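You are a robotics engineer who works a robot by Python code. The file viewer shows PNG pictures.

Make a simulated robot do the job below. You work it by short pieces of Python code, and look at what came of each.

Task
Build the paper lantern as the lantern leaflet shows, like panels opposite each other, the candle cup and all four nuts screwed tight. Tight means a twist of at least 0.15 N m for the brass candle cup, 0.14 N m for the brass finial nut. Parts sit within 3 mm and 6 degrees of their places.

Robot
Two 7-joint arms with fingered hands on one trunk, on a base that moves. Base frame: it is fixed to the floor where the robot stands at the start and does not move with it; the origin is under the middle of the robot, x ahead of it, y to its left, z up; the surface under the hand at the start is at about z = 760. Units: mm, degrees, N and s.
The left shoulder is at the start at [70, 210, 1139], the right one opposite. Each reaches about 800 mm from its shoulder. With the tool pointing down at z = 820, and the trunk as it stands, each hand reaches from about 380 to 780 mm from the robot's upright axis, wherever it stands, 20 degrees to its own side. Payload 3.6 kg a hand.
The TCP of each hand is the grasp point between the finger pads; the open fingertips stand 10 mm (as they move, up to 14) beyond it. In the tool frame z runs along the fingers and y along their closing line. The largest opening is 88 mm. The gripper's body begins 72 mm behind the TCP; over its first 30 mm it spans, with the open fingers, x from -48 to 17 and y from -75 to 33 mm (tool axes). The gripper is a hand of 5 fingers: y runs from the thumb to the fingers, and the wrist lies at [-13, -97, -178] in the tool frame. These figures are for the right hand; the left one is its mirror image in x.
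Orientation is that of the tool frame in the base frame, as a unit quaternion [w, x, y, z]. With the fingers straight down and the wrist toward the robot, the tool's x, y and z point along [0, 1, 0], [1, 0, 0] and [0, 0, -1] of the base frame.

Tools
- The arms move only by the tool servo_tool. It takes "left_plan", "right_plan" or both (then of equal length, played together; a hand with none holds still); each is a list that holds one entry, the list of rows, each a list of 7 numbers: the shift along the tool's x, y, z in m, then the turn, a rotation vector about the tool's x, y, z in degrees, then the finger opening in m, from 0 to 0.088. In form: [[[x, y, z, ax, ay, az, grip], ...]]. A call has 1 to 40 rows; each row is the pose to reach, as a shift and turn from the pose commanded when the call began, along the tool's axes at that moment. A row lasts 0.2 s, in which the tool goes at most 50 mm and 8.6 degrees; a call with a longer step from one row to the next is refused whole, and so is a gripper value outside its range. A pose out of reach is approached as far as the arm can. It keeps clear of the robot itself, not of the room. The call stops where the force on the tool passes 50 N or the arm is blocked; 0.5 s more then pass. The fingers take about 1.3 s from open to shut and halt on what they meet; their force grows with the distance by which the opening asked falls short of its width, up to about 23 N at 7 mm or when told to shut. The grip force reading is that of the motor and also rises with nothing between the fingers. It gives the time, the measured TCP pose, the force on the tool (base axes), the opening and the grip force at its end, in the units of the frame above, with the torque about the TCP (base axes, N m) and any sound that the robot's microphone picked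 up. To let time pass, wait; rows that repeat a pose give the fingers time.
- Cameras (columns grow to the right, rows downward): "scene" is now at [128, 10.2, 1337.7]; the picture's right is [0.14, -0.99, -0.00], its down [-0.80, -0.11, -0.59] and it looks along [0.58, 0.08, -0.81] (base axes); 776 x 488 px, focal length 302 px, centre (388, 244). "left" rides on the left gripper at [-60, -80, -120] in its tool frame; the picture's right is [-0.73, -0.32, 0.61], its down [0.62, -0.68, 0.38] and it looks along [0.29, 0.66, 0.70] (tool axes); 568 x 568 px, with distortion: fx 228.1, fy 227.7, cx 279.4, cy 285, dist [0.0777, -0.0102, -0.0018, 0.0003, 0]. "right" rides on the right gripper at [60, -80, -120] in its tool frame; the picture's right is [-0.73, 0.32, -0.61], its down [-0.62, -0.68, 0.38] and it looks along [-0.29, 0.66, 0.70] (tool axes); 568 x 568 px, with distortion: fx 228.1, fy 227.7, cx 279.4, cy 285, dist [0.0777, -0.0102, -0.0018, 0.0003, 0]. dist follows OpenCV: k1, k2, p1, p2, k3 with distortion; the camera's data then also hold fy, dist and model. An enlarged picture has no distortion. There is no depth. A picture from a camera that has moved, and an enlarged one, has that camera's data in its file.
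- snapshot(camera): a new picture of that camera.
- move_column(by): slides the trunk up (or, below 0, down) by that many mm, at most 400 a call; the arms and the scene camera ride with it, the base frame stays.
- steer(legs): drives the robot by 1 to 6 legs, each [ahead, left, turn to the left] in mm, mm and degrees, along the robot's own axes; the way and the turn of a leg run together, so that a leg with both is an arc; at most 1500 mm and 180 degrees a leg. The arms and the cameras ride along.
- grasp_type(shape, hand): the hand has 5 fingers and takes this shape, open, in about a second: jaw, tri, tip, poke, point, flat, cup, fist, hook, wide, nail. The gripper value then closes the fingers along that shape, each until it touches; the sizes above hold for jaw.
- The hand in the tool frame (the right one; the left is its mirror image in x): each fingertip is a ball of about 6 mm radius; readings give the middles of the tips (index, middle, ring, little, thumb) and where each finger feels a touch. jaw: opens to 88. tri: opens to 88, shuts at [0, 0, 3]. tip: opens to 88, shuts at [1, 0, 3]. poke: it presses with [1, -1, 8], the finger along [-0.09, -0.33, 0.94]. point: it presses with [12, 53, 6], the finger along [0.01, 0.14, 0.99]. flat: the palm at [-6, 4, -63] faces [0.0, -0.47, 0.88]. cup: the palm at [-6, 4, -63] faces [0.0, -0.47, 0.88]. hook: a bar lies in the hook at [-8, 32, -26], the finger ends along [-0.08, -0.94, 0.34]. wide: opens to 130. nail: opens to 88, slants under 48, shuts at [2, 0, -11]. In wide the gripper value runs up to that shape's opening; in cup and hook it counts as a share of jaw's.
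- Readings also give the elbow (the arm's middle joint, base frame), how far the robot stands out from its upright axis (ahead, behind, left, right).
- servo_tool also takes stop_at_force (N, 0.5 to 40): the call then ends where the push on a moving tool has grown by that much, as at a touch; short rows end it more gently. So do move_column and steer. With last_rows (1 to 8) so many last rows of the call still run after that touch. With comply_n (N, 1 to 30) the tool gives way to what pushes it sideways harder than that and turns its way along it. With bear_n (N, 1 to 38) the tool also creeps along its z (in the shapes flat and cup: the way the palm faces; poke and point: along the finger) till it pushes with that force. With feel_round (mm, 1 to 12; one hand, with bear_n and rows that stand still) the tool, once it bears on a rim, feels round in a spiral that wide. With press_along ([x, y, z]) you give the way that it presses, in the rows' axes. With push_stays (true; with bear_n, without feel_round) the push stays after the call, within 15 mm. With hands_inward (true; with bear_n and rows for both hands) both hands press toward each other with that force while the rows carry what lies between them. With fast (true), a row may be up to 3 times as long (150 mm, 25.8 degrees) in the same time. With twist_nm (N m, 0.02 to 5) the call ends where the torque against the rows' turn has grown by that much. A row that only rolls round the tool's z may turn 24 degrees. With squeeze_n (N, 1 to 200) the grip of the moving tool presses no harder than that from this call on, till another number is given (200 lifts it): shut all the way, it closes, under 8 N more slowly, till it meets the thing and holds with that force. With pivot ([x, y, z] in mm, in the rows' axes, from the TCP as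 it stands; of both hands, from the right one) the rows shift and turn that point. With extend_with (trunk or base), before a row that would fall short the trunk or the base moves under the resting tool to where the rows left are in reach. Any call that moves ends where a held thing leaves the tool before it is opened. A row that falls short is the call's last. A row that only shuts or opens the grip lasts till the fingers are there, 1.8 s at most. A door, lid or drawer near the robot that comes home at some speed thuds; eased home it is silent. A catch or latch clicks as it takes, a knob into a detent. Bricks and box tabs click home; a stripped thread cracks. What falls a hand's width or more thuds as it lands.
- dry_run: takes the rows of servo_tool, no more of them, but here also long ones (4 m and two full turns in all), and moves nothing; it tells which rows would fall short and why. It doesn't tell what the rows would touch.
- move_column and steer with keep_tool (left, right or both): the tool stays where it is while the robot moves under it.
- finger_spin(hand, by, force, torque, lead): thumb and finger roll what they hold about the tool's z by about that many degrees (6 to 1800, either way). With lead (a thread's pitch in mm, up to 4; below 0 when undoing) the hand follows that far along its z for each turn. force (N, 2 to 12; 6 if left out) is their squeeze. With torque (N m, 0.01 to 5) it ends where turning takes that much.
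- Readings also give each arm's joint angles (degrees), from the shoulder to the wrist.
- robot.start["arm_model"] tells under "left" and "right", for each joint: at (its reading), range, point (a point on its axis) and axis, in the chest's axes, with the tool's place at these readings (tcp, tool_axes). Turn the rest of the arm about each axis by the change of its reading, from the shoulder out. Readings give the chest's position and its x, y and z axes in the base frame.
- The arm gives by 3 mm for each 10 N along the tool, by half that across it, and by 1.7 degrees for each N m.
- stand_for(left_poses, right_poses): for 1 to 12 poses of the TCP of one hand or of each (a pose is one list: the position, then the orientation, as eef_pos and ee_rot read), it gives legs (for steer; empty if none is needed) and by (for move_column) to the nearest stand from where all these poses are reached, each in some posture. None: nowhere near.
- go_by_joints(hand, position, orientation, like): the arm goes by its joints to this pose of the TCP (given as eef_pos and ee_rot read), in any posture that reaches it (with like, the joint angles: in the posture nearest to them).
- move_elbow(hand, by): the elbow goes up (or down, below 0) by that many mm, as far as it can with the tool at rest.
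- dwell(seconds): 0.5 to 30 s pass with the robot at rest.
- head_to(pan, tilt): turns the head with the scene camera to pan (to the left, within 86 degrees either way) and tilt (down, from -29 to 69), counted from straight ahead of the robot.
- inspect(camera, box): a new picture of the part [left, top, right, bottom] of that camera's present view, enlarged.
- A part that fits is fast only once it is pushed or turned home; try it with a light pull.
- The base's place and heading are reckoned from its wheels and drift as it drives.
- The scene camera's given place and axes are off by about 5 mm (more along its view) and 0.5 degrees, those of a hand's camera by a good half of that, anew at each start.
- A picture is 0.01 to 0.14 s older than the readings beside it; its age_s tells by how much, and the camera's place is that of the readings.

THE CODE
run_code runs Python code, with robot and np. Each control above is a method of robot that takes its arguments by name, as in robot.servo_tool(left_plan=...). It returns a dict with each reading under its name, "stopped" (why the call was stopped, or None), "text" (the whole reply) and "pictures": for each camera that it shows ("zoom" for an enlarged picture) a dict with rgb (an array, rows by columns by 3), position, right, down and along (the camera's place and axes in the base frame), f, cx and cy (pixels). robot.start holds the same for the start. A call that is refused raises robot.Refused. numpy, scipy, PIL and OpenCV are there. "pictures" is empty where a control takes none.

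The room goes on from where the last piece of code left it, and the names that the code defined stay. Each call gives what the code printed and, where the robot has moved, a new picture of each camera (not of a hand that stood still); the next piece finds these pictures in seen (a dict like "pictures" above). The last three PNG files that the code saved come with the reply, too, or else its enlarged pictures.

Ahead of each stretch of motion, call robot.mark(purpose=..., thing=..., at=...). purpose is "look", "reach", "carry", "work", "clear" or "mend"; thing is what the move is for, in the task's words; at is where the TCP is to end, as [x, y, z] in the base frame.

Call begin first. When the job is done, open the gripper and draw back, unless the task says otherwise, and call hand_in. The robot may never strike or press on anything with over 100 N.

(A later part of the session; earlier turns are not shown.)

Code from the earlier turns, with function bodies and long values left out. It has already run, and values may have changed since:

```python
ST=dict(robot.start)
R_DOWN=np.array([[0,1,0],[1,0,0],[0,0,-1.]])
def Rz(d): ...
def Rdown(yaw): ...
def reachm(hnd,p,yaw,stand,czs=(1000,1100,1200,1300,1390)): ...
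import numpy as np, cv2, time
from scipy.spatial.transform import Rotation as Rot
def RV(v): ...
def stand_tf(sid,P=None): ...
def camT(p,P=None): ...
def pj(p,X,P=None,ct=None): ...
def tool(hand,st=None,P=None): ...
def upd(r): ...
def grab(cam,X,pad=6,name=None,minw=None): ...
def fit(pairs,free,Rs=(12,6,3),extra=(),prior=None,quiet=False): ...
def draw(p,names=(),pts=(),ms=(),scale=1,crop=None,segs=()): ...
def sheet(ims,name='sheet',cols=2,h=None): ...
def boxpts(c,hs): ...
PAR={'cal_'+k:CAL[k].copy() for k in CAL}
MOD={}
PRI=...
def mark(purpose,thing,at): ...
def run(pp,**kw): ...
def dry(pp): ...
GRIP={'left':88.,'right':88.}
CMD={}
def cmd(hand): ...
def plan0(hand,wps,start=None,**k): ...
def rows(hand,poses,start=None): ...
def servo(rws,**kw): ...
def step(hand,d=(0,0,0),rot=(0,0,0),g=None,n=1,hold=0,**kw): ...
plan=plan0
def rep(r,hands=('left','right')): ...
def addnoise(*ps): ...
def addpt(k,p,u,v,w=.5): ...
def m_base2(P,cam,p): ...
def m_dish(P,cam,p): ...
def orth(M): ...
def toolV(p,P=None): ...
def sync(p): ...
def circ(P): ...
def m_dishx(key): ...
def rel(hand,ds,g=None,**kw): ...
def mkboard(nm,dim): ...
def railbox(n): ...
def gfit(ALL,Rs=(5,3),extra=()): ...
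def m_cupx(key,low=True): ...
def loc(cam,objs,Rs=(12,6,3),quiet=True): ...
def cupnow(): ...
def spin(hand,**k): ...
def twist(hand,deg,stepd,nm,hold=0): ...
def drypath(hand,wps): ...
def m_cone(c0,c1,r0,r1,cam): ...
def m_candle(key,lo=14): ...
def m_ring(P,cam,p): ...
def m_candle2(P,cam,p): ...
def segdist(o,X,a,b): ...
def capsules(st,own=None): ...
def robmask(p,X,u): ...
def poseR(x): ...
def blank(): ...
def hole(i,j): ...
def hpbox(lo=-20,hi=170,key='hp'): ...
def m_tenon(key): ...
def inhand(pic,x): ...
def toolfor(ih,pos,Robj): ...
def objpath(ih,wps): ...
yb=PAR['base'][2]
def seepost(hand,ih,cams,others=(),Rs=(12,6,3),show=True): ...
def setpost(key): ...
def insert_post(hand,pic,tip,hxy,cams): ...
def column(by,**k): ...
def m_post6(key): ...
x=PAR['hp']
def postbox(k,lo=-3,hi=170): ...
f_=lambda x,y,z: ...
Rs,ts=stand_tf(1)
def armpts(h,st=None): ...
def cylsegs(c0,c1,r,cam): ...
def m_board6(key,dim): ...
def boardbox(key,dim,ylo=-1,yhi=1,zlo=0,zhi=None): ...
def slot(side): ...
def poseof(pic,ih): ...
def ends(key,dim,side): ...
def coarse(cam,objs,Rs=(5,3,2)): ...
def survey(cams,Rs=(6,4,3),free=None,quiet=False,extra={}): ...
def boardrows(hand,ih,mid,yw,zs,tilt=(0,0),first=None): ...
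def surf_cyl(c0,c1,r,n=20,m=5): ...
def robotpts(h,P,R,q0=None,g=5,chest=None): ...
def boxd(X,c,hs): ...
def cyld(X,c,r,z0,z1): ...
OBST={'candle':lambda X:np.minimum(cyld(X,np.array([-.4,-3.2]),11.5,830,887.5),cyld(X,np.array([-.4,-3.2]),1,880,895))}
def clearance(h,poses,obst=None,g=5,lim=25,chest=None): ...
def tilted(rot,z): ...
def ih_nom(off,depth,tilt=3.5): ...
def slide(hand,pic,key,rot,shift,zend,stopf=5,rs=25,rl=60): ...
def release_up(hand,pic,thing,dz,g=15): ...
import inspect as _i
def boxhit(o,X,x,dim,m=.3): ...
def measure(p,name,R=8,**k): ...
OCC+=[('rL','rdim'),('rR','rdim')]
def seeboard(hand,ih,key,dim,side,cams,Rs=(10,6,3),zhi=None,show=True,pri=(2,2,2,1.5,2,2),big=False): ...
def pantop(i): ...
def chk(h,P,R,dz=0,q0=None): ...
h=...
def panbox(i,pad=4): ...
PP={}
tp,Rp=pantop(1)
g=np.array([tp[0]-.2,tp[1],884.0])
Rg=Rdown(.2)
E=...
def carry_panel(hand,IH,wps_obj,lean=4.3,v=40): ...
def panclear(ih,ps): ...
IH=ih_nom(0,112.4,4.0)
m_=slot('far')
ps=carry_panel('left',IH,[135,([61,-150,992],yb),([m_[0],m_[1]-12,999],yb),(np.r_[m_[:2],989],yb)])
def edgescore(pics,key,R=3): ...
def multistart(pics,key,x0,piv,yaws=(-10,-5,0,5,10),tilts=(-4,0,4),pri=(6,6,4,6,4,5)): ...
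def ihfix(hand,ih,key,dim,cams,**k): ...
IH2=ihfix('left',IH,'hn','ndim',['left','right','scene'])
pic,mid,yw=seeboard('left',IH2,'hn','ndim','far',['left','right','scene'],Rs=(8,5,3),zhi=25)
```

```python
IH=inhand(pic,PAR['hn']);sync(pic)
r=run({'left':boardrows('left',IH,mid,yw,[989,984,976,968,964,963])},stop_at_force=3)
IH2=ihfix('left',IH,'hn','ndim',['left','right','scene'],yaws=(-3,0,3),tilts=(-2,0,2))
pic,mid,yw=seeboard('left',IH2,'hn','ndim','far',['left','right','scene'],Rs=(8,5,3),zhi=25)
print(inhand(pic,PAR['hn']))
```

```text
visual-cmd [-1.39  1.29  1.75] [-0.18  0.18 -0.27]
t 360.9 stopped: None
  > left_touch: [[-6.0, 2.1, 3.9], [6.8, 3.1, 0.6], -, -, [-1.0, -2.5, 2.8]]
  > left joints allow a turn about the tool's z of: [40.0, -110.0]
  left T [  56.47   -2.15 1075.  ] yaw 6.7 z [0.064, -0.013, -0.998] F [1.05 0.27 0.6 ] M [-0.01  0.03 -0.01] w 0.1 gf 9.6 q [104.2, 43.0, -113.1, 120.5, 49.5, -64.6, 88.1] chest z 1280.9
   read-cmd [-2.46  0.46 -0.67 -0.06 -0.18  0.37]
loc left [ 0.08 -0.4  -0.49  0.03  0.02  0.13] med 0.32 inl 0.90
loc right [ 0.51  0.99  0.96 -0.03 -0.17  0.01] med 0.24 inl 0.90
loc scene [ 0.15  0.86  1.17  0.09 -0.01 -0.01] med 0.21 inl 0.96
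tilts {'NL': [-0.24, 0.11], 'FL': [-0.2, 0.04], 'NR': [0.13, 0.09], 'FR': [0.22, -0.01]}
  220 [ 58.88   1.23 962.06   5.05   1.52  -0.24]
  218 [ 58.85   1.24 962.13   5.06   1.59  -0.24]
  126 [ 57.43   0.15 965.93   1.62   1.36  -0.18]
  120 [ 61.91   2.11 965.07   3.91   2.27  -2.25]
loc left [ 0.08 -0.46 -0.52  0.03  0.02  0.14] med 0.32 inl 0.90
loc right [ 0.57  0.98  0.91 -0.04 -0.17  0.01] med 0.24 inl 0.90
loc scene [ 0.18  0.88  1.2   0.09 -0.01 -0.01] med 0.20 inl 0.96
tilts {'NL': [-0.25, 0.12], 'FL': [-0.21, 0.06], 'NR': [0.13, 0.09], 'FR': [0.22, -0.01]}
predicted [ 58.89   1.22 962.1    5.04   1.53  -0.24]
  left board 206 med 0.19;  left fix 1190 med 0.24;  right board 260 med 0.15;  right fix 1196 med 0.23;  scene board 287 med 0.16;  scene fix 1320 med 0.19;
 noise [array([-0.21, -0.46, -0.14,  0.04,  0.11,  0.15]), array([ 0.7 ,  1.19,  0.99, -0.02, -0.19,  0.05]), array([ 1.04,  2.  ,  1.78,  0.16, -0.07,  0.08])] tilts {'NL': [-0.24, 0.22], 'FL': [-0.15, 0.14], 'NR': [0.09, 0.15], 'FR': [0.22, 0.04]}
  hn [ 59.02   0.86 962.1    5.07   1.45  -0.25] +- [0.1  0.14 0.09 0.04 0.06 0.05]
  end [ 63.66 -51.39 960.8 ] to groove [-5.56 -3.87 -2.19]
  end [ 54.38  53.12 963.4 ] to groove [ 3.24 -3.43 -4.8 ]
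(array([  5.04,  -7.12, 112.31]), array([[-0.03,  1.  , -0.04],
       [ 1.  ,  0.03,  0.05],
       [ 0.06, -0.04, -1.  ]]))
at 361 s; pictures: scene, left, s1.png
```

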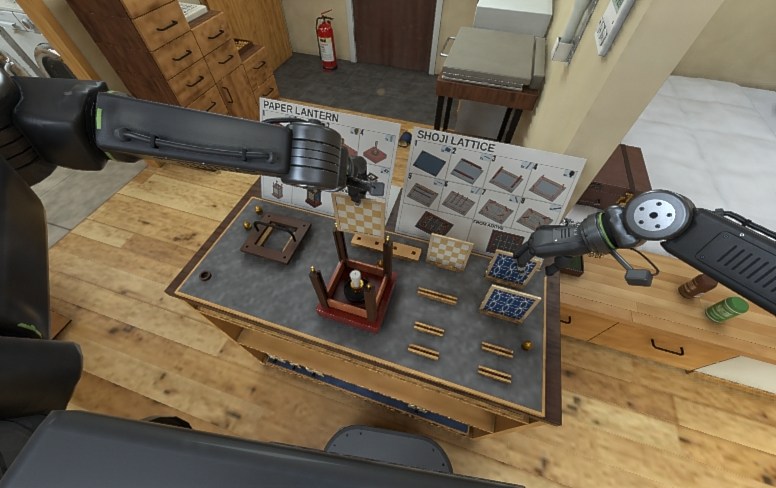

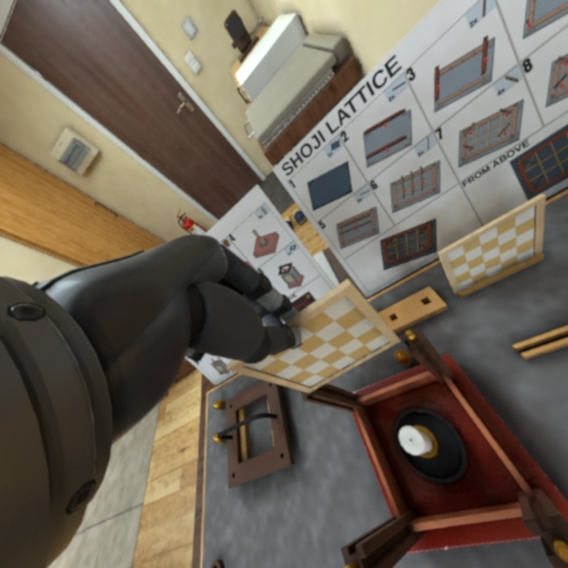

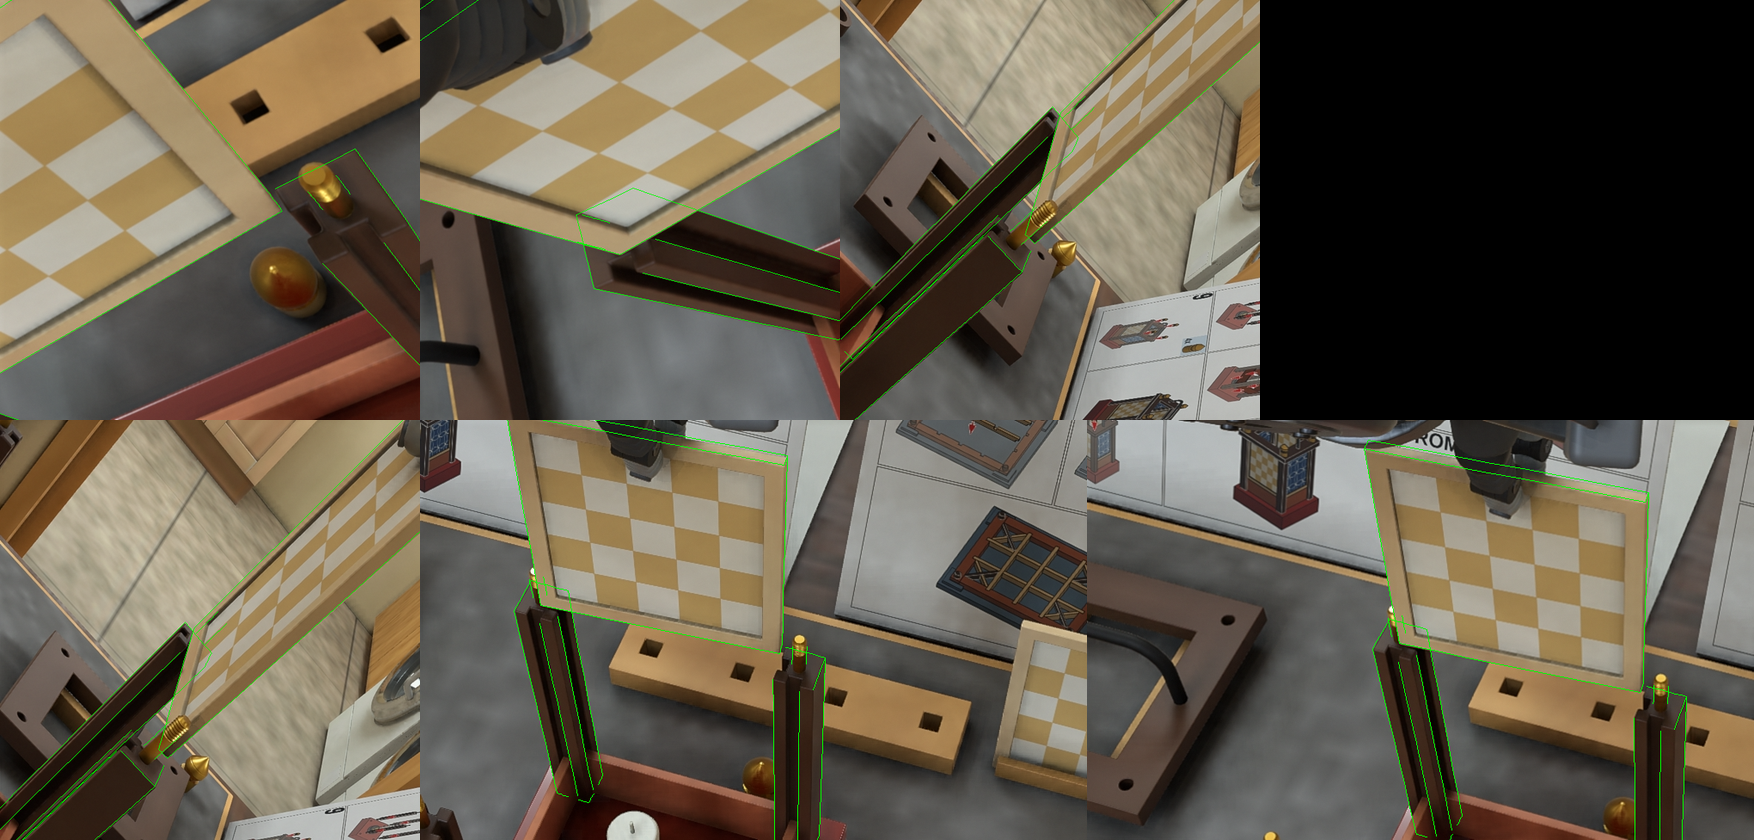

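```python
def ihstr(ih):
    Q=R_DOWN@ih[1] if False else ih[1];M=R_DOWN@Q;yw=np.degrees(np.arctan2(M[1,0],M[0,0]));tl=np.degrees(Rot.from_matrix(M@Rz(yw).T).as_rotvec())
    return 'pos %s yaw %.2f tilt %s'%(ih[0].round(2),yw,tl[:2].round(2))
IH=inhand(pic,PAR['hn']);print(ihstr(IH),ST['left_fingertips'])
for k in range(2):
    r=upd(robot.dwell(seconds=.7));print(r['text'].split('left_touch')[1].split('\n')[0],ST['left_fingertips'],ST['left_gripper_force'])
    IH2=ihfix('left',IH,'hn','ndim',['left','right','scene'],yaws=(-3,0,3),tilts=(0,));print(ihstr(IH2));IH=IH2
```

```text
pos [  5.04  -7.12 112.31] yaw -1.53 tilt [2.56 3.12] [[-6.7, 6.0, 3.7], [8.1, 6.0, 2.8], [21.4, -4.2, -55.0], [31.2, -5.3, -58.2], [-1.0, -7.3, 3.4]]
: [[-5.8, 1.6, 3.4], [8.3, 3.0, 2.4], -, -, [0.3, -3.5, 2.8]] [[-6.2, 5.2, 4.1], [8.1, 6.0, 2.8], [21.4, -4.2, -55.0], [31.2, -5.3, -58.2], [-0.3, -7.2, 2.7]] 10.1
loc left [ 0.16 -0.4  -0.39  0.03  0.01  0.13] med 0.32 inl 0.90
loc right [ 0.59  1.03  0.97 -0.03 -0.18  0.02] med 0.23 inl 0.91
loc scene [ 0.21  1.08  1.17  0.11 -0.02 -0.01] med 0.21 inl 0.97
tilts {'NL': [-0.24, 0.11], 'FL': [-0.21, 0.05], 'NR': [0.13, 0.1], 'FR': [0.22, -0.0]}
  218 [ 58.84   1.29 962.04   5.08   1.53  -0.25]
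  218 [ 58.84   1.29 962.04   5.08   1.53  -0.25]
  218 [ 58.84   1.29 962.04   5.07   1.52  -0.25]
pos [  5.31  -7.08 112.44] yaw -1.59 tilt [2.58 3.18]
: [[-5.9, 1.8, 3.8], [7.4, 2.8, 3.5], -, -, [-0.1, -3.1, 3.0]] [[-6.2, 5.2, 4.1], [8.6, 6.8, 3.0], [21.4, -4.2, -55.0], [31.2, -5.3, -58.2], [-0.3, -7.2, 2.7]] 9.9
loc left [ 0.13 -0.4  -0.49  0.03  0.01  0.14] med 0.33 inl 0.90
loc right [ 0.63  0.99  0.95 -0.04 -0.18  0.01] med 0.23 inl 0.90
loc scene [ 0.34  0.96  1.2   0.09 -0.02 -0.01] med 0.21 inl 0.96
tilts {'NL': [-0.24, 0.11], 'FL': [-0.2, 0.05], 'NR': [0.14, 0.1], 'FR': [0.22, -0.0]}
  220 [ 57.46  -2.67 961.86   4.19  -0.77   0.45]
  220 [ 57.46  -2.67 961.86   4.19  -0.77   0.45]
  135 [ 59.2   -1.09 961.74   2.35   0.11   0.41]
pos [  1.56  -8.96 112.67] yaw -2.46 tilt [0.37 4.14]
at 362 s; pictures: scene, 1477_zoom.png, 1478_zoom.png, 1479_zoom.png
```

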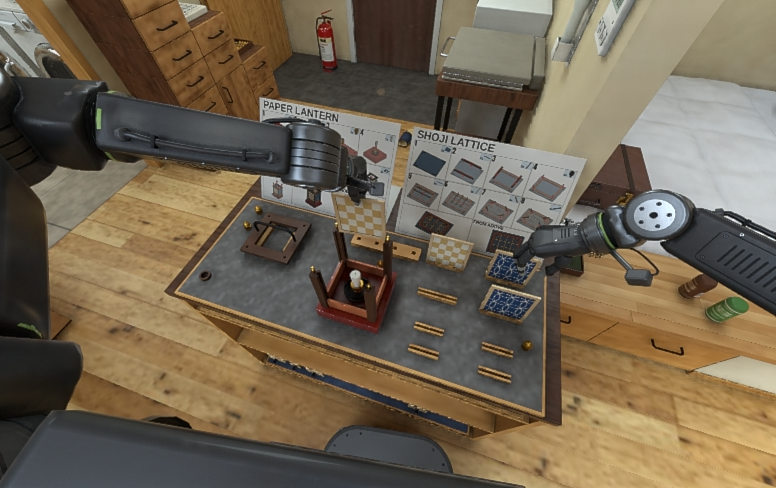

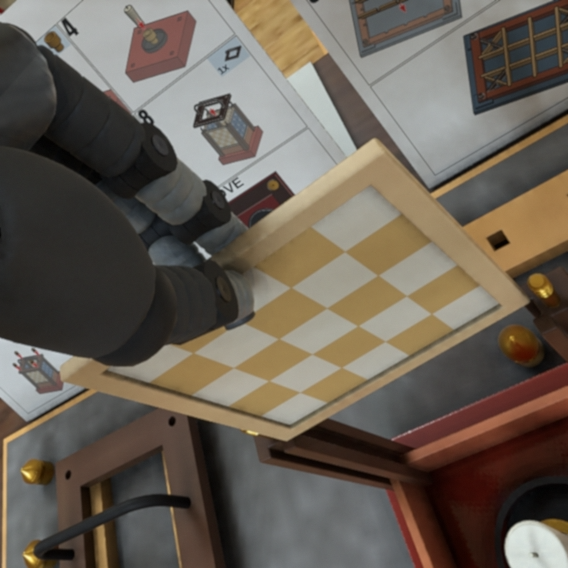

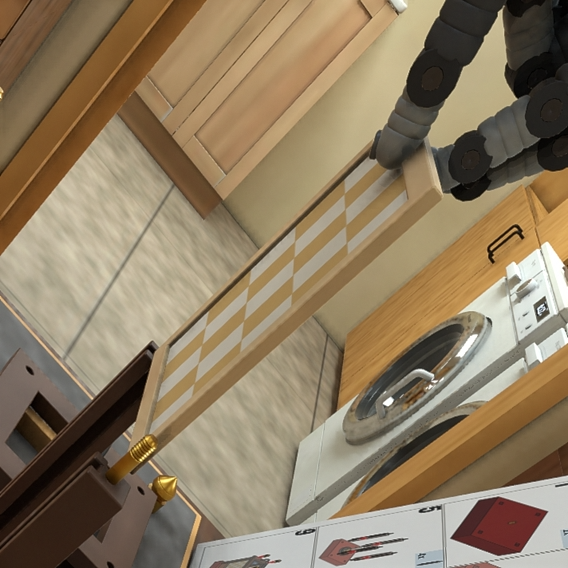

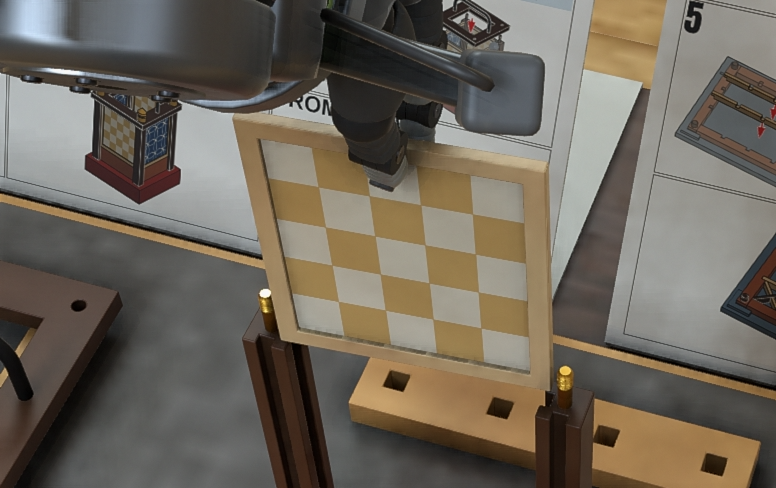

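```python
pic,mid,yw=seeboard('left',IH,'hn','ndim','far',['left','right','scene'],Rs=(8,5,3),zhi=25,show=False)
IH=inhand(pic,PAR['hn']);sync(pic);print(ihstr(IH))
r=run({'left':boardrows('left',IH,mid,yw,[961.5,961,958.5,955,951])},stop_at_force=3)
IH2=ihfix('left',IH,'hn','ndim',['left','right','scene'],yaws=(-3,0,3),tilts=(-2,0,2))
pic,mid,yw=seeboard('left',IH2,'hn','ndim','far',['left','right','scene'],Rs=(8,5,3),zhi=25)
print(ihstr(inhand(pic,PAR['hn'])))
```

```text
loc left [ 0.12 -0.38 -0.48  0.03  0.01  0.13] med 0.33 inl 0.90
loc right [ 0.62  0.98  0.97 -0.04 -0.18  0.01] med 0.23 inl 0.90
loc scene [ 0.32  0.97  1.18  0.09 -0.02 -0.01] med 0.21 inl 0.96
tilts {'NL': [-0.24, 0.11], 'FL': [-0.2, 0.04], 'NR': [0.14, 0.1], 'FR': [0.22, -0.01]}
predicted [ 57.45  -2.66 961.84   4.19  -0.77   0.45]
  left board 212 med 0.19;  left fix 1213 med 0.26;  right board 250 med 0.16;  right fix 1192 med 0.23;  scene board 298 med 0.18;  scene fix 1332 med 0.19;
 noise [array([-0.4 , -0.33,  0.02,  0.03,  0.14,  0.12]), array([ 0.89,  1.1 ,  1.01, -0.03, -0.22,  0.05]), array([ 0.86,  2.14,  1.88,  0.16, -0.06,  0.06])] tilts {'NL': [-0.26, 0.23], 'FL': [-0.18, 0.15], 'NR': [0.05, 0.16], 'FR': [0.18, 0.06]}
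  hn [ 57.67  -2.92 961.7    4.19  -0.98   0.48] +- [0.11 0.14 0.09 0.04 0.06 0.05]
  end [ 61.51 -55.25 962.56] to groove [-3.37  0.08 -3.96]
  end [ 53.84  49.42 960.83] to groove [ 3.82  0.37 -2.23]
visual-cmd [ 0.62  1.06 -1.04] [-0.08 -0.16  0.33]
pos [  1.18  -8.99 112.59] yaw -2.41 tilt [0.26 4.13]
t 363.9 stopped: None
  > left_touch: [[-6.3, 1.9, 3.7], [7.9, 3.0, 3.0], -, -, [-0.3, -2.7, 3.6]]
  > left joints allow a turn about the tool's z of: [40.0, -110.0]
  left T [  56.66   -2.21 1064.4 ] yaw 2.7 z [0.072, 0.001, -0.997] F [-0.06  0.44  0.3 ] M [ 0.01 -0.    0.02] w 0.1 gf 10.3 q [104.4, 43.0, -115.2, 120.6, 47.7, -61.5, 85.8] chest z 1278.9
   read-cmd [-2.14  1.11  0.45  0.12  0.03  0.03]
loc left [-1.01 -1.84  0.17  0.05  0.25 -0.02] med 0.28 inl 0.91
loc right [ 0.78  1.23  0.7  -0.01 -0.19 -0.03] med 0.28 inl 0.87
loc scene [ 0.28  0.63  2.04  0.05 -0.03 -0.03] med 0.21 inl 0.96
tilts {'NL': [-0.12, 0.04], 'FL': [-0.13, 1.26], 'NR': [0.12, 0.03], 'FR': [0.09, -0.89]}
  176 [ 57.46  -3.55 951.51  -3.96  -0.8    0.56]
  175 [ 57.47  -3.54 951.51  -3.96  -0.79   0.56]
  175 [ 57.46  -3.57 951.5   -3.96  -0.81   0.56]
  175 [ 57.47  -3.53 951.5   -3.96  -0.79   0.56]
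loc left [ 0.54 -1.41  1.02 -0.01  0.09 -0.08] med 0.25 inl 0.86
loc right [ 0.34  1.    0.46 -0.04 -0.16  0.04] med 0.25 inl 0.90
loc scene [-0.18  0.33  1.42  0.05 -0.   -0.07] med 0.20 inl 0.97
tilts {'NL': [-0.23, 0.07], 'FL': [-0.33, 1.38], 'NR': [0.09, -0.01], 'FR': [0.12, -1.07]}
predicted [ 57.5   -3.62 949.99  -3.82  -0.72   0.49]
  left board 216 med 0.17;  left fix 931 med 0.20;  right board 259 med 0.54;  right fix 1112 med 0.27;  scene board 288 med 0.16;  scene fix 1369 med 0.15;
 noise [array([-0.05, -1.16,  1.33,  0.08,  0.36,  0.07]), array([ 0.58,  1.54,  1.04,  0.04, -0.2 ,  0.08]), array([ 0.14, -0.  ,  2.76, -0.01, -0.03, -0.03])] tilts {'NL': [-0.13, 0.13], 'FL': [-0.22, 1.44], 'NR': [0.11, 0.02], 'FR': [0.15, -1.28]}
  hn [ 57.91  -3.43 950.06  -3.91  -0.69   0.31] +- [0.11 0.15 0.11 0.04 0.07 0.05]
  end [ 54.33 -55.79 950.71] to groove [0.7  0.78 7.85]
  end [ 61.49  48.92 949.41] to groove [-0.83  0.88  9.14]
pos [ -0.5   -9.2  112.93] yaw -6.35 tilt [-0.47  4.31]
at 364 s; pictures: scene, left, s1.png
```

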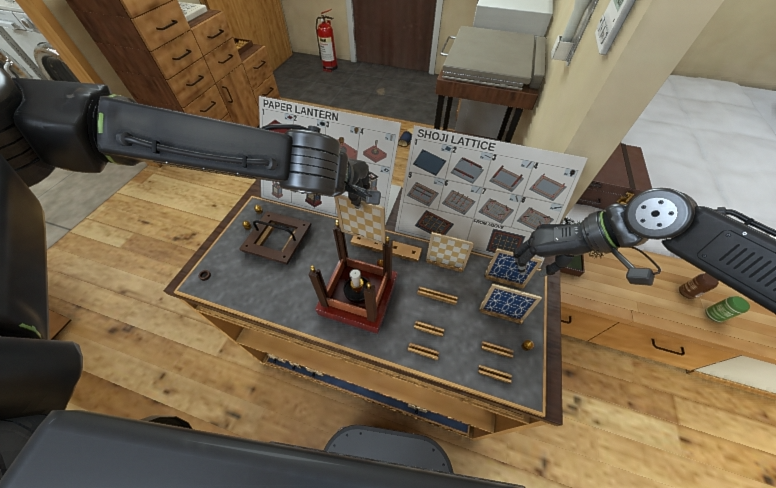

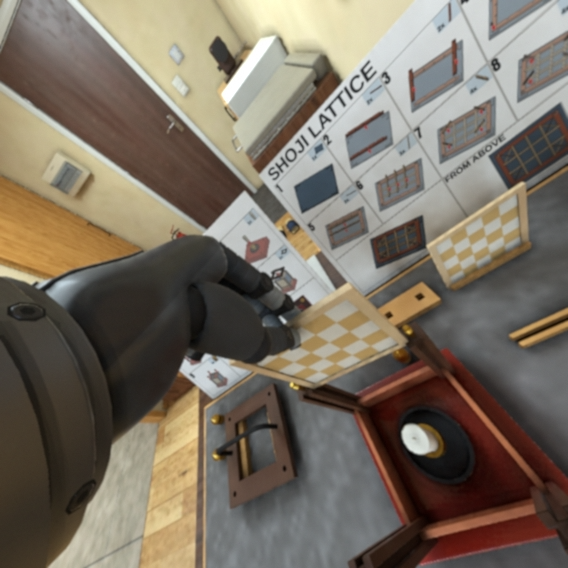

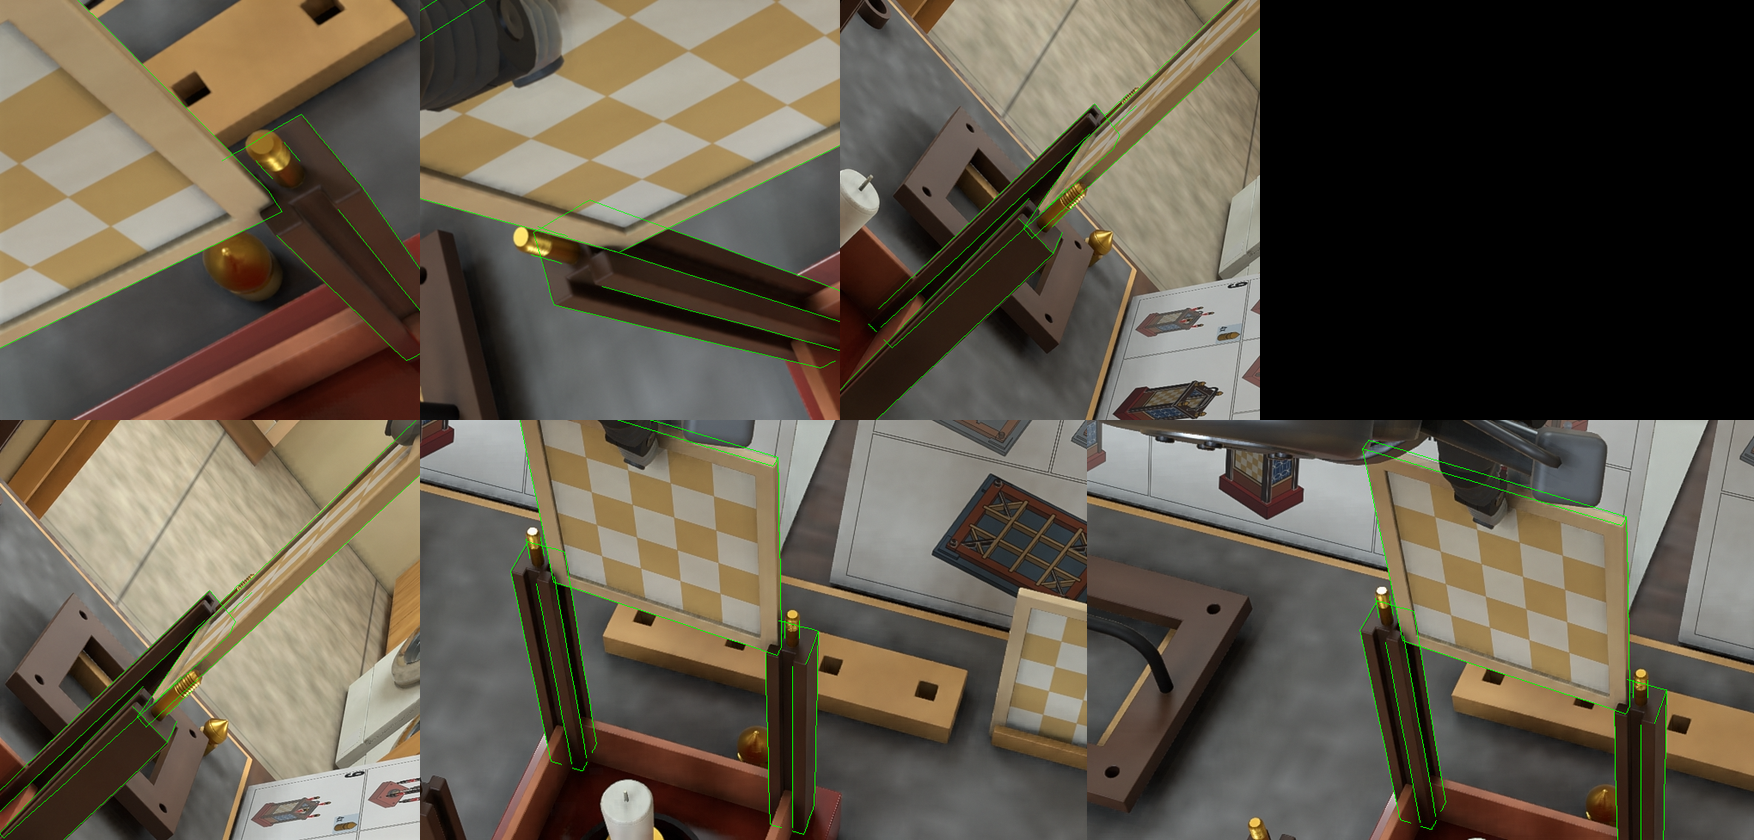

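```python
r=slide('left',pic,'hn',[0,0,3],[-.85,-.6,0],842.4,stopf=5,rs=0,rl=14)
PAR['pF']=np.r_[slot('far')[:2],842.4,yb,0,0];MOD['pF']=m_board6('pF','ndim')
OCC.append(('pF','ndim'))
SV=survey(['left','right','scene'],free=[3,4,5],quiet=True)
E=[grab('left',boardbox('pF','ndim',-1,-.4,95,115),pad=8),grab('left',boardbox('pF','ndim',.4,1,95,115),pad=8),grab('left',boardbox('pF','ndim',-1,1,-10,10),pad=8),grab('scene',boardbox('pF','ndim'),pad=15)]
sheet([draw(p,['pF']) for p in E],'s1',h=450)
pic=SV['left','base'];print(toolV(pic))
```

```text
visual-cmd [ 0.45  0.86 -0.59] [ 0.04  0.16 -0.25]
t 369.9 stopped: stopped in row 16 (left hand): the force on the tool changed by as much as was asked; the commanded pose now lies on the row's line, as far along as the tool got
  > left_touch: [[-7.4, 1.3, 3.9], [8.3, 3.3, 3.6], -, -, [-0.5, -3.3, 2.6]]
  > left joints allow a turn about the tool's z of: [50.0, -120.0]
  > stopped in row 16 (left hand): the force on the tool changed by as much as was asked; the commanded pose now lies on the row's line, as far along as the tool got
  left T [ 57.02  -3.61 956.4 ] yaw 5.6 z [0.069, 0.006, -0.998] F [ 0.06 -0.13  2.1 ] M [-0.02  0.01 -0.03] w 0.1 gf 9.1 q [89.4, 38.5, -118.8, 113.6, 30.2, -59.9, 96.8] chest z 1280.4
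loc left [-1.68 -1.58 -1.94  0.1   0.09  0.22] med 0.32 inl 0.83
loc right [ 0.41 -0.    1.54 -0.06 -0.14 -0.06] med 0.36 inl 0.83
loc scene [-0.53  0.47  1.94  0.05  0.02 -0.08] med 0.18 inl 0.95
tilts {'NL': [-0.14, -0.01], 'FL': [-0.34, 0.51], 'NR': [0.05, -0.02], 'FR': [0.14, -0.4]}
(array([ 58.07,  -3.66, 959.8 ]), array([[-0.09,  0.99,  0.07],
       [ 1.  ,  0.09,  0.01],
       [ 0.  ,  0.07, -1.  ]]))
at 370 s; pictures: scene, left, s1.png
```

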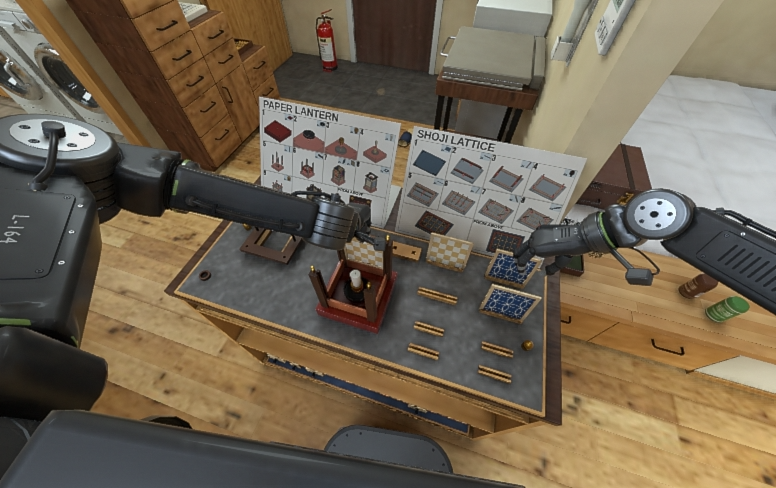

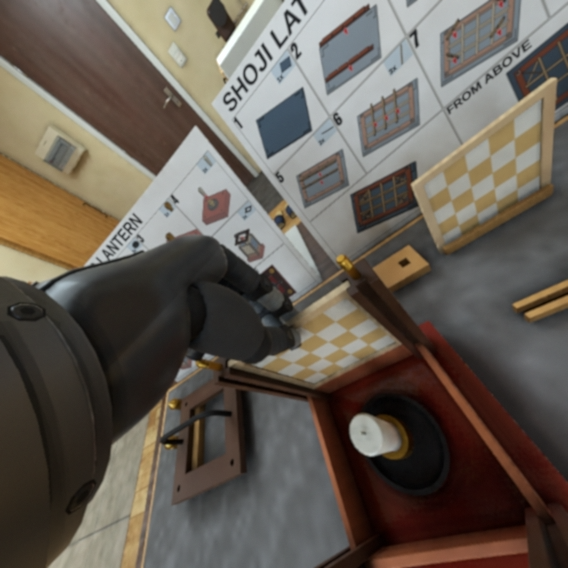

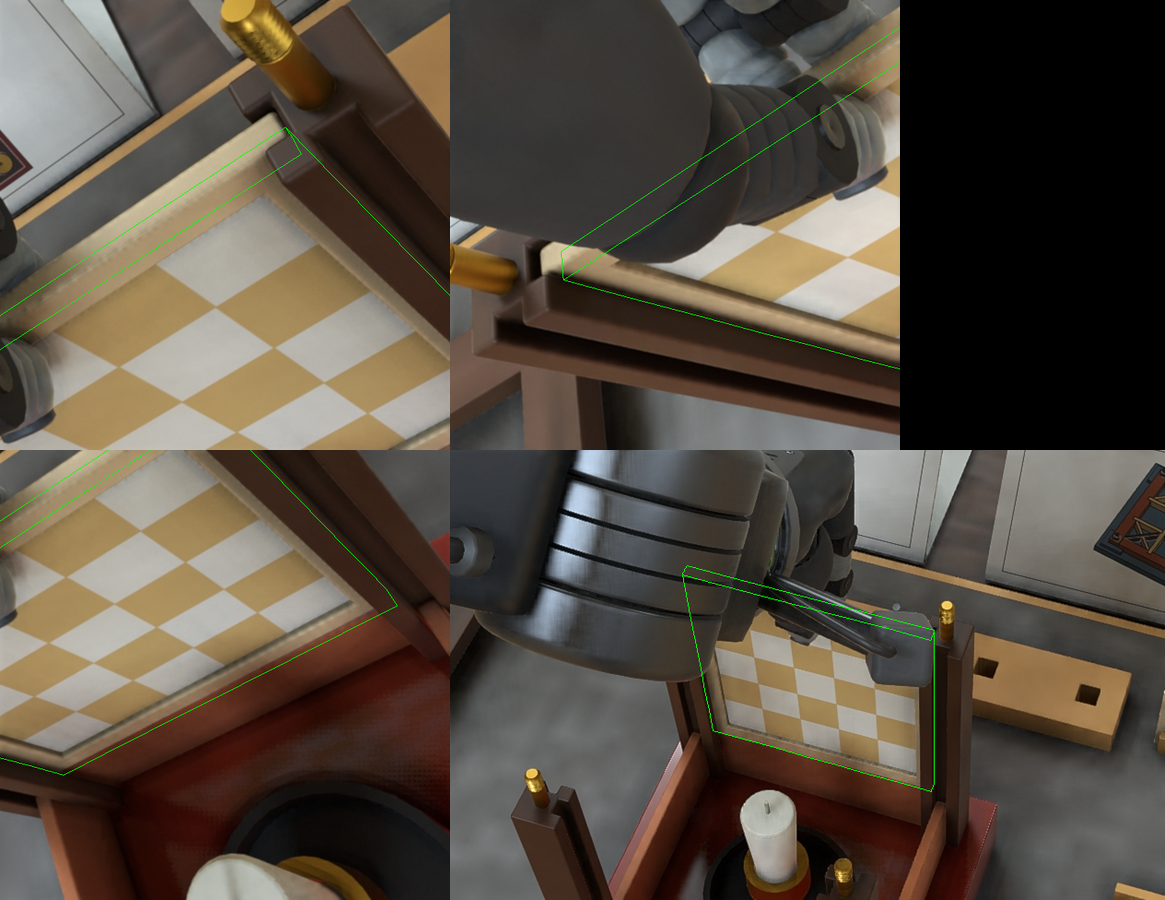

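```python
p0,R0_=tool('left');CMD['left']=(p0,R0_);GRIP['left']=16
tp,Rp=pantop(0);tgt=tp+[-1.5,0,17]
mark('clear','chequered panel',p0+[0,0,45])
r=run({'left':[(p0,R0_,16),(p0+[0,0,8],R0_,16),(p0+[0,0,25],R0_,16)]})
mark('reach','chequered panel',tp)
ps=plan('left',[(p0+[4,-4,52],None,18),([125,-120,1000],0,22),(np.r_[tgt[:2],955],0,22),(tgt,0,22)],v=45,rnd=25)
clearance('left',[(p,R) for p,R,g in ps],g=22);_=dry({'left':ps})
r=run({'left':ps})
```

```text
t 372.0 stopped: None
  > left joints allow a turn about the tool's z of: [50.0, -120.0]
  left T [ 56.34  -4.33 978.  ] yaw 5.6 z [0.069, 0.006, -0.998] F [ 0.03 -0.22 -0.4 ] M [ 0.    0.   -0.01] w 15.8 gf 0.1 q [91.9, 39.6, -117.5, 115.7, 33.4, -61.3, 94.9] chest z 1280.5
   read-cmd [-0.68 -0.72 -3.4   0.    0.    0.  ]
ik [  78.   -4. -114.   61.   50.  -49.   80.] 0.0 {'thumb-FR': 18}
dry: every row is in reach
left fingertips at the last pose, as now bent (base frame): [[693.0, -135.0, 899.0], [688.0, -122.0, 900.0], [665.0, -116.0, 950.0], [660.0, -107.0, 955.0], [663.0, -138.0, 900.0]]
t 374.4 stopped: None
  > left joints allow a turn about the tool's z of: [30.0, -40.0]
  left T [ 169.51 -193.8   902.7 ] yaw 0.1 z [0.003, 0.002, -1.0] F [-0.07 -0.5   0.3 ] M [ 0.01 -0.   -0.02] w 20.7 gf 0.0 q [75.9, -2.3, -109.0, 61.2, 45.9, -52.1, 77.7] chest z 1279.1
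   read-cmd [ 1.95 -0.22 -0.57  0.13 -0.19  0.13]
at 374 s; pictures: scene, left
```

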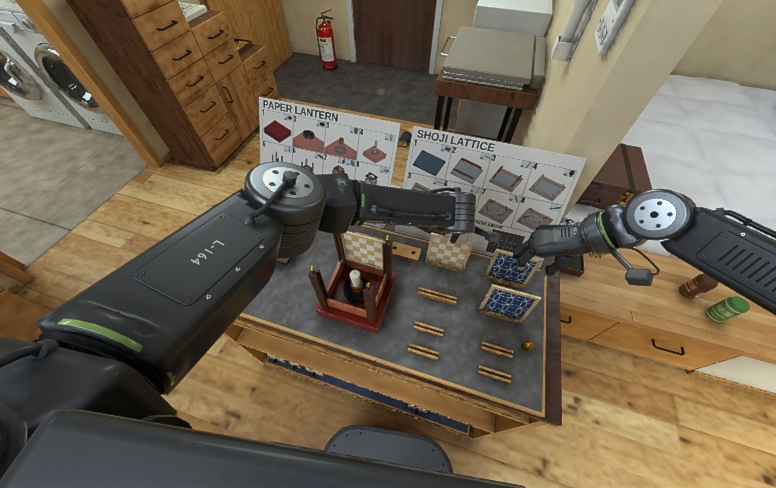

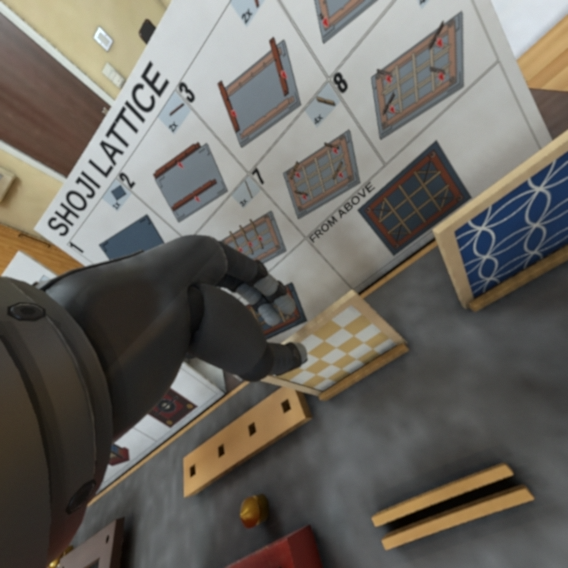

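```python
L=loc('left',['pan0','pan2'],Rs=(12,6,3))
pic=L['pan0'];print(toolV(pic)[0],cmd('left')[0])
NUTc=grab('left',boxpts([104,-26,785],[14,14,18]),pad=6);BASc=grab('left',boxpts([70,-70,809],[30,30,10]),pad=6)
sheet([draw(L[k],[k]) for k in L]+[draw(NUTc),draw(BASc,['base'])],'s1',h=450)
```

```text
loc left [ 0.99 -1.46 -0.73  0.06  0.03  0.01] +- [0.2  0.2  0.24 0.06 0.06 0.04] med 0.16 inl 0.99
[ 169.29 -196.49  903.02] [ 167.56 -193.58  903.27]
at 374 s; pictures: s1.png
```

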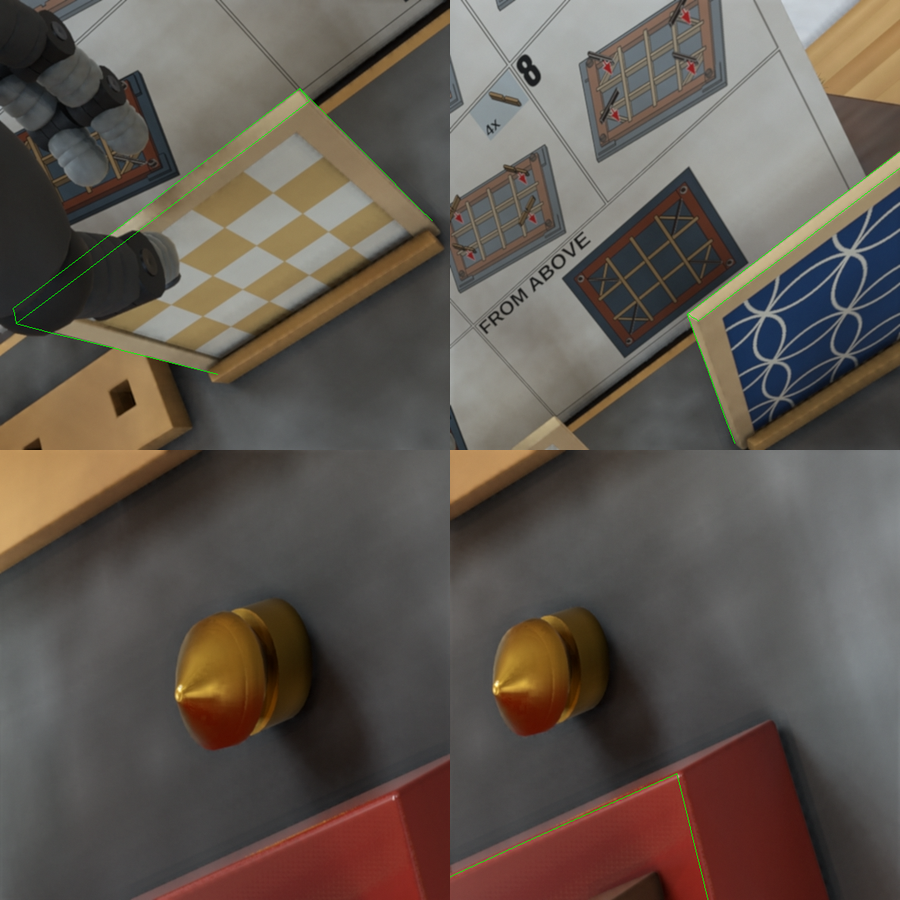

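```python
sync(pic);tp,Rp=pantop(0)
g=np.array([tp[0]-.2,tp[1],884.0]);Rg=Rdown(.5)
r=run({'left':[(g+[0,0,9],Rg,22),(g+[0,0,2],Rg,22),(g,Rg,22),(g,Rg,22),(g,Rg,0),(g,Rg,0),(g,Rg,0)]},squeeze_n=200)
E=[grab('left',boxpts(tp,[10,22,14]),pad=6),grab('left',panbox(0),pad=4)]
sheet([draw(p) for p in E],'s1',h=500)
IH=ih_nom(0,112.4,4.0);m_=slot('near')
ps=carry_panel('left',IH,[135,([120,-150,992],yb),([m_[0]+10,m_[1]-12,997],yb),(np.r_[m_[:2],987],yb)])
print([np.round(p,0).tolist() for p,R,g in ps]);panclear(IH,ps);_=dry({'left':ps})
for y in (3,6): print(y,chk('left',ps[-1][0],Rz(y)@ps[-1][1]))
```

```text
visual-cmd [ 1.73 -2.91 -0.26] [ 0.02 -0.31 -0.06]
t 377.4 stopped: None
  > left_mean force: [-0.04, 0.03, 0.02]
  > left_touch: [[-7.9, 2.7, 4.6], [7.1, 1.6, 2.9], -, -, [0.6, -3.6, 2.8]]
  > right_mean force: [0.12, 0.23, -0.04]
  > left joints allow a turn about the tool's z of: [30.0, -40.0]
  left T [ 167.17 -192.02  883.5 ] yaw 0.7 z [-0.003, -0.002, -1.0] F [ 0.82 -0.39  0.4 ] M [-0.02 -0.05  0.04] w 0.2 gf 23.0 q [70.9, -1.9, -103.9, 58.9, 41.3, -52.9, 74.9] chest z 1278.3
   read-cmd [-1.7   1.56 -0.5  -0.13  0.19  0.2 ]
[[169.0, -194.0, 887.0], [170.0, -194.0, 893.0], [170.0, -194.0, 904.0], [170.0, -194.0, 916.0], [170.0, -194.0, 950.0], [171.0, -194.0, 987.0], [169.0, -192.0, 1024.0], [159.0, -183.0, 1055.0], [140.0, -167.0, 1081.0], [117.0, -147.0, 1099.0], [90.0, -125.0, 1105.0], [61.0, -102.0, 1107.0], [32.0, -79.0, 1107.0], [3.0, -56.0, 1108.0], [-25.0, -33.0, 1108.0], [-49.0, -11.0, 1103.0], [-57.0, -3.0, 1100.0]]
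panel clear {'candle': 100, 'NL': 10, 'FL': 77, 'NR': 9, 'FR': 15}
dry: left hand would fall short: row 17 (row 17: joint 4 at its end (1 is at the shoulder); short by 14.0 mm and 0.0 degrees; the last pose is in reach with the trunk moved by -100.0 mm; with extend_with the robot looks for a place from which the rows are in reach)
left fingertips at the last pose, as now bent (base frame): [[407.0, -33.0, 1096.0], [402.0, -19.0, 1097.0], [383.0, -11.0, 1150.0], [379.0, -3.0, 1155.0], [394.0, -29.0, 1097.0]]
3 (-1, None)
6 (-1, None)
at 377 s; pictures: scene, left, s1.png
```

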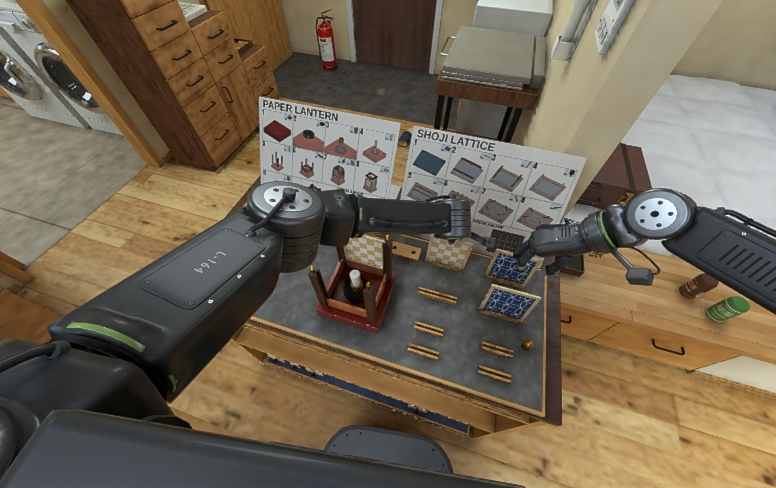

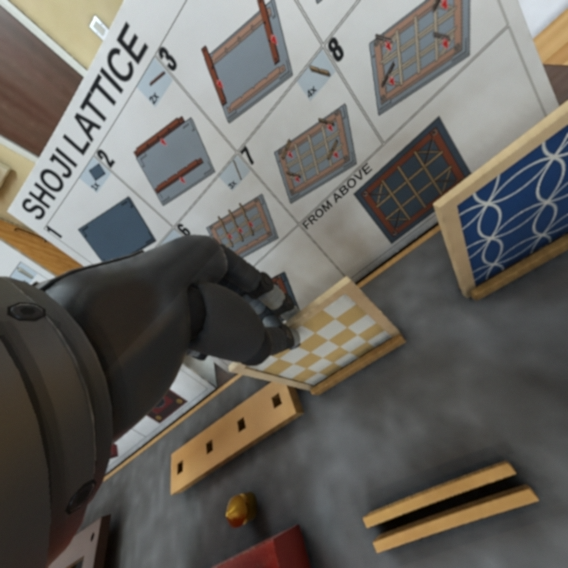

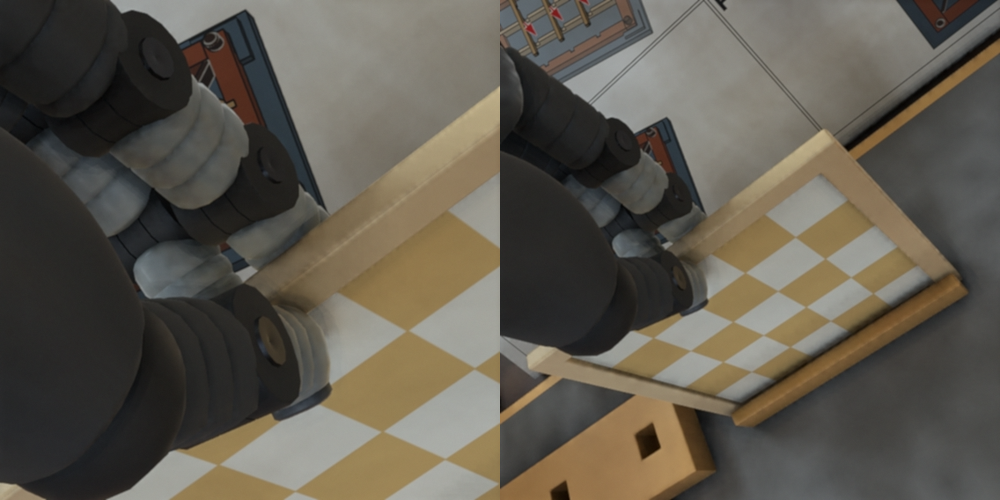

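```python
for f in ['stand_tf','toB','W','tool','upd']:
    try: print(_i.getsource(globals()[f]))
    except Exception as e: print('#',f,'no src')
print(PAR['stand1'],PRI['stand1'],ST['robot x, y, heading'],ST['chest position'],[k for k in ST if 'stands' in k],ST.get('stands out from its axis'))
Rs,ts=stand_tf(1);x,y,h=ST['robot x, y, heading'];print('stand now',Rs@[x,y,0]+ts,h-19.41);Rs0,ts0=stand_tf(0);print('start',ts0)
T=[('left',[-68,-3,1104],0),('left',[-68,-3,956],0),('left',[100,290,830],0),('left',[0,-3,1050],0),('left',[178,399,785],20),('left',[112,398,785],20),('left',[-59,55,990],-20),('left',[57,55,990],-20),
('right',[170,-354,884],0),('right',[70,-354,884],0),('right',[0,55,1104],90),('right',[0,-61,1104],90),('right',[0,-61,956],90),('right',[1,-410,785],10),('right',[104,-26,785],110),('right',[58,-61,990],60),('right',[-58,-61,990],60)]
for stand in[(-435,-60,10),(-435,-40,5),(-440,-20,10)]:
    print(stand)
    for h,p,yw_ in T: print('  ',h,p,yw_,reachm(h,p,yw_,stand,czs=(1130,1200,1280)))
```

```text
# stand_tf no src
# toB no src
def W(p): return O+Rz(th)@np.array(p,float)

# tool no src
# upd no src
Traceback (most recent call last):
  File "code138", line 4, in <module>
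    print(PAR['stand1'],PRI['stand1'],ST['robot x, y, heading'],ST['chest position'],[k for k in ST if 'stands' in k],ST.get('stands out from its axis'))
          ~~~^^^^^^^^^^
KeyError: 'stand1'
at 377 s; pictures: none, as the robot has not moved
```

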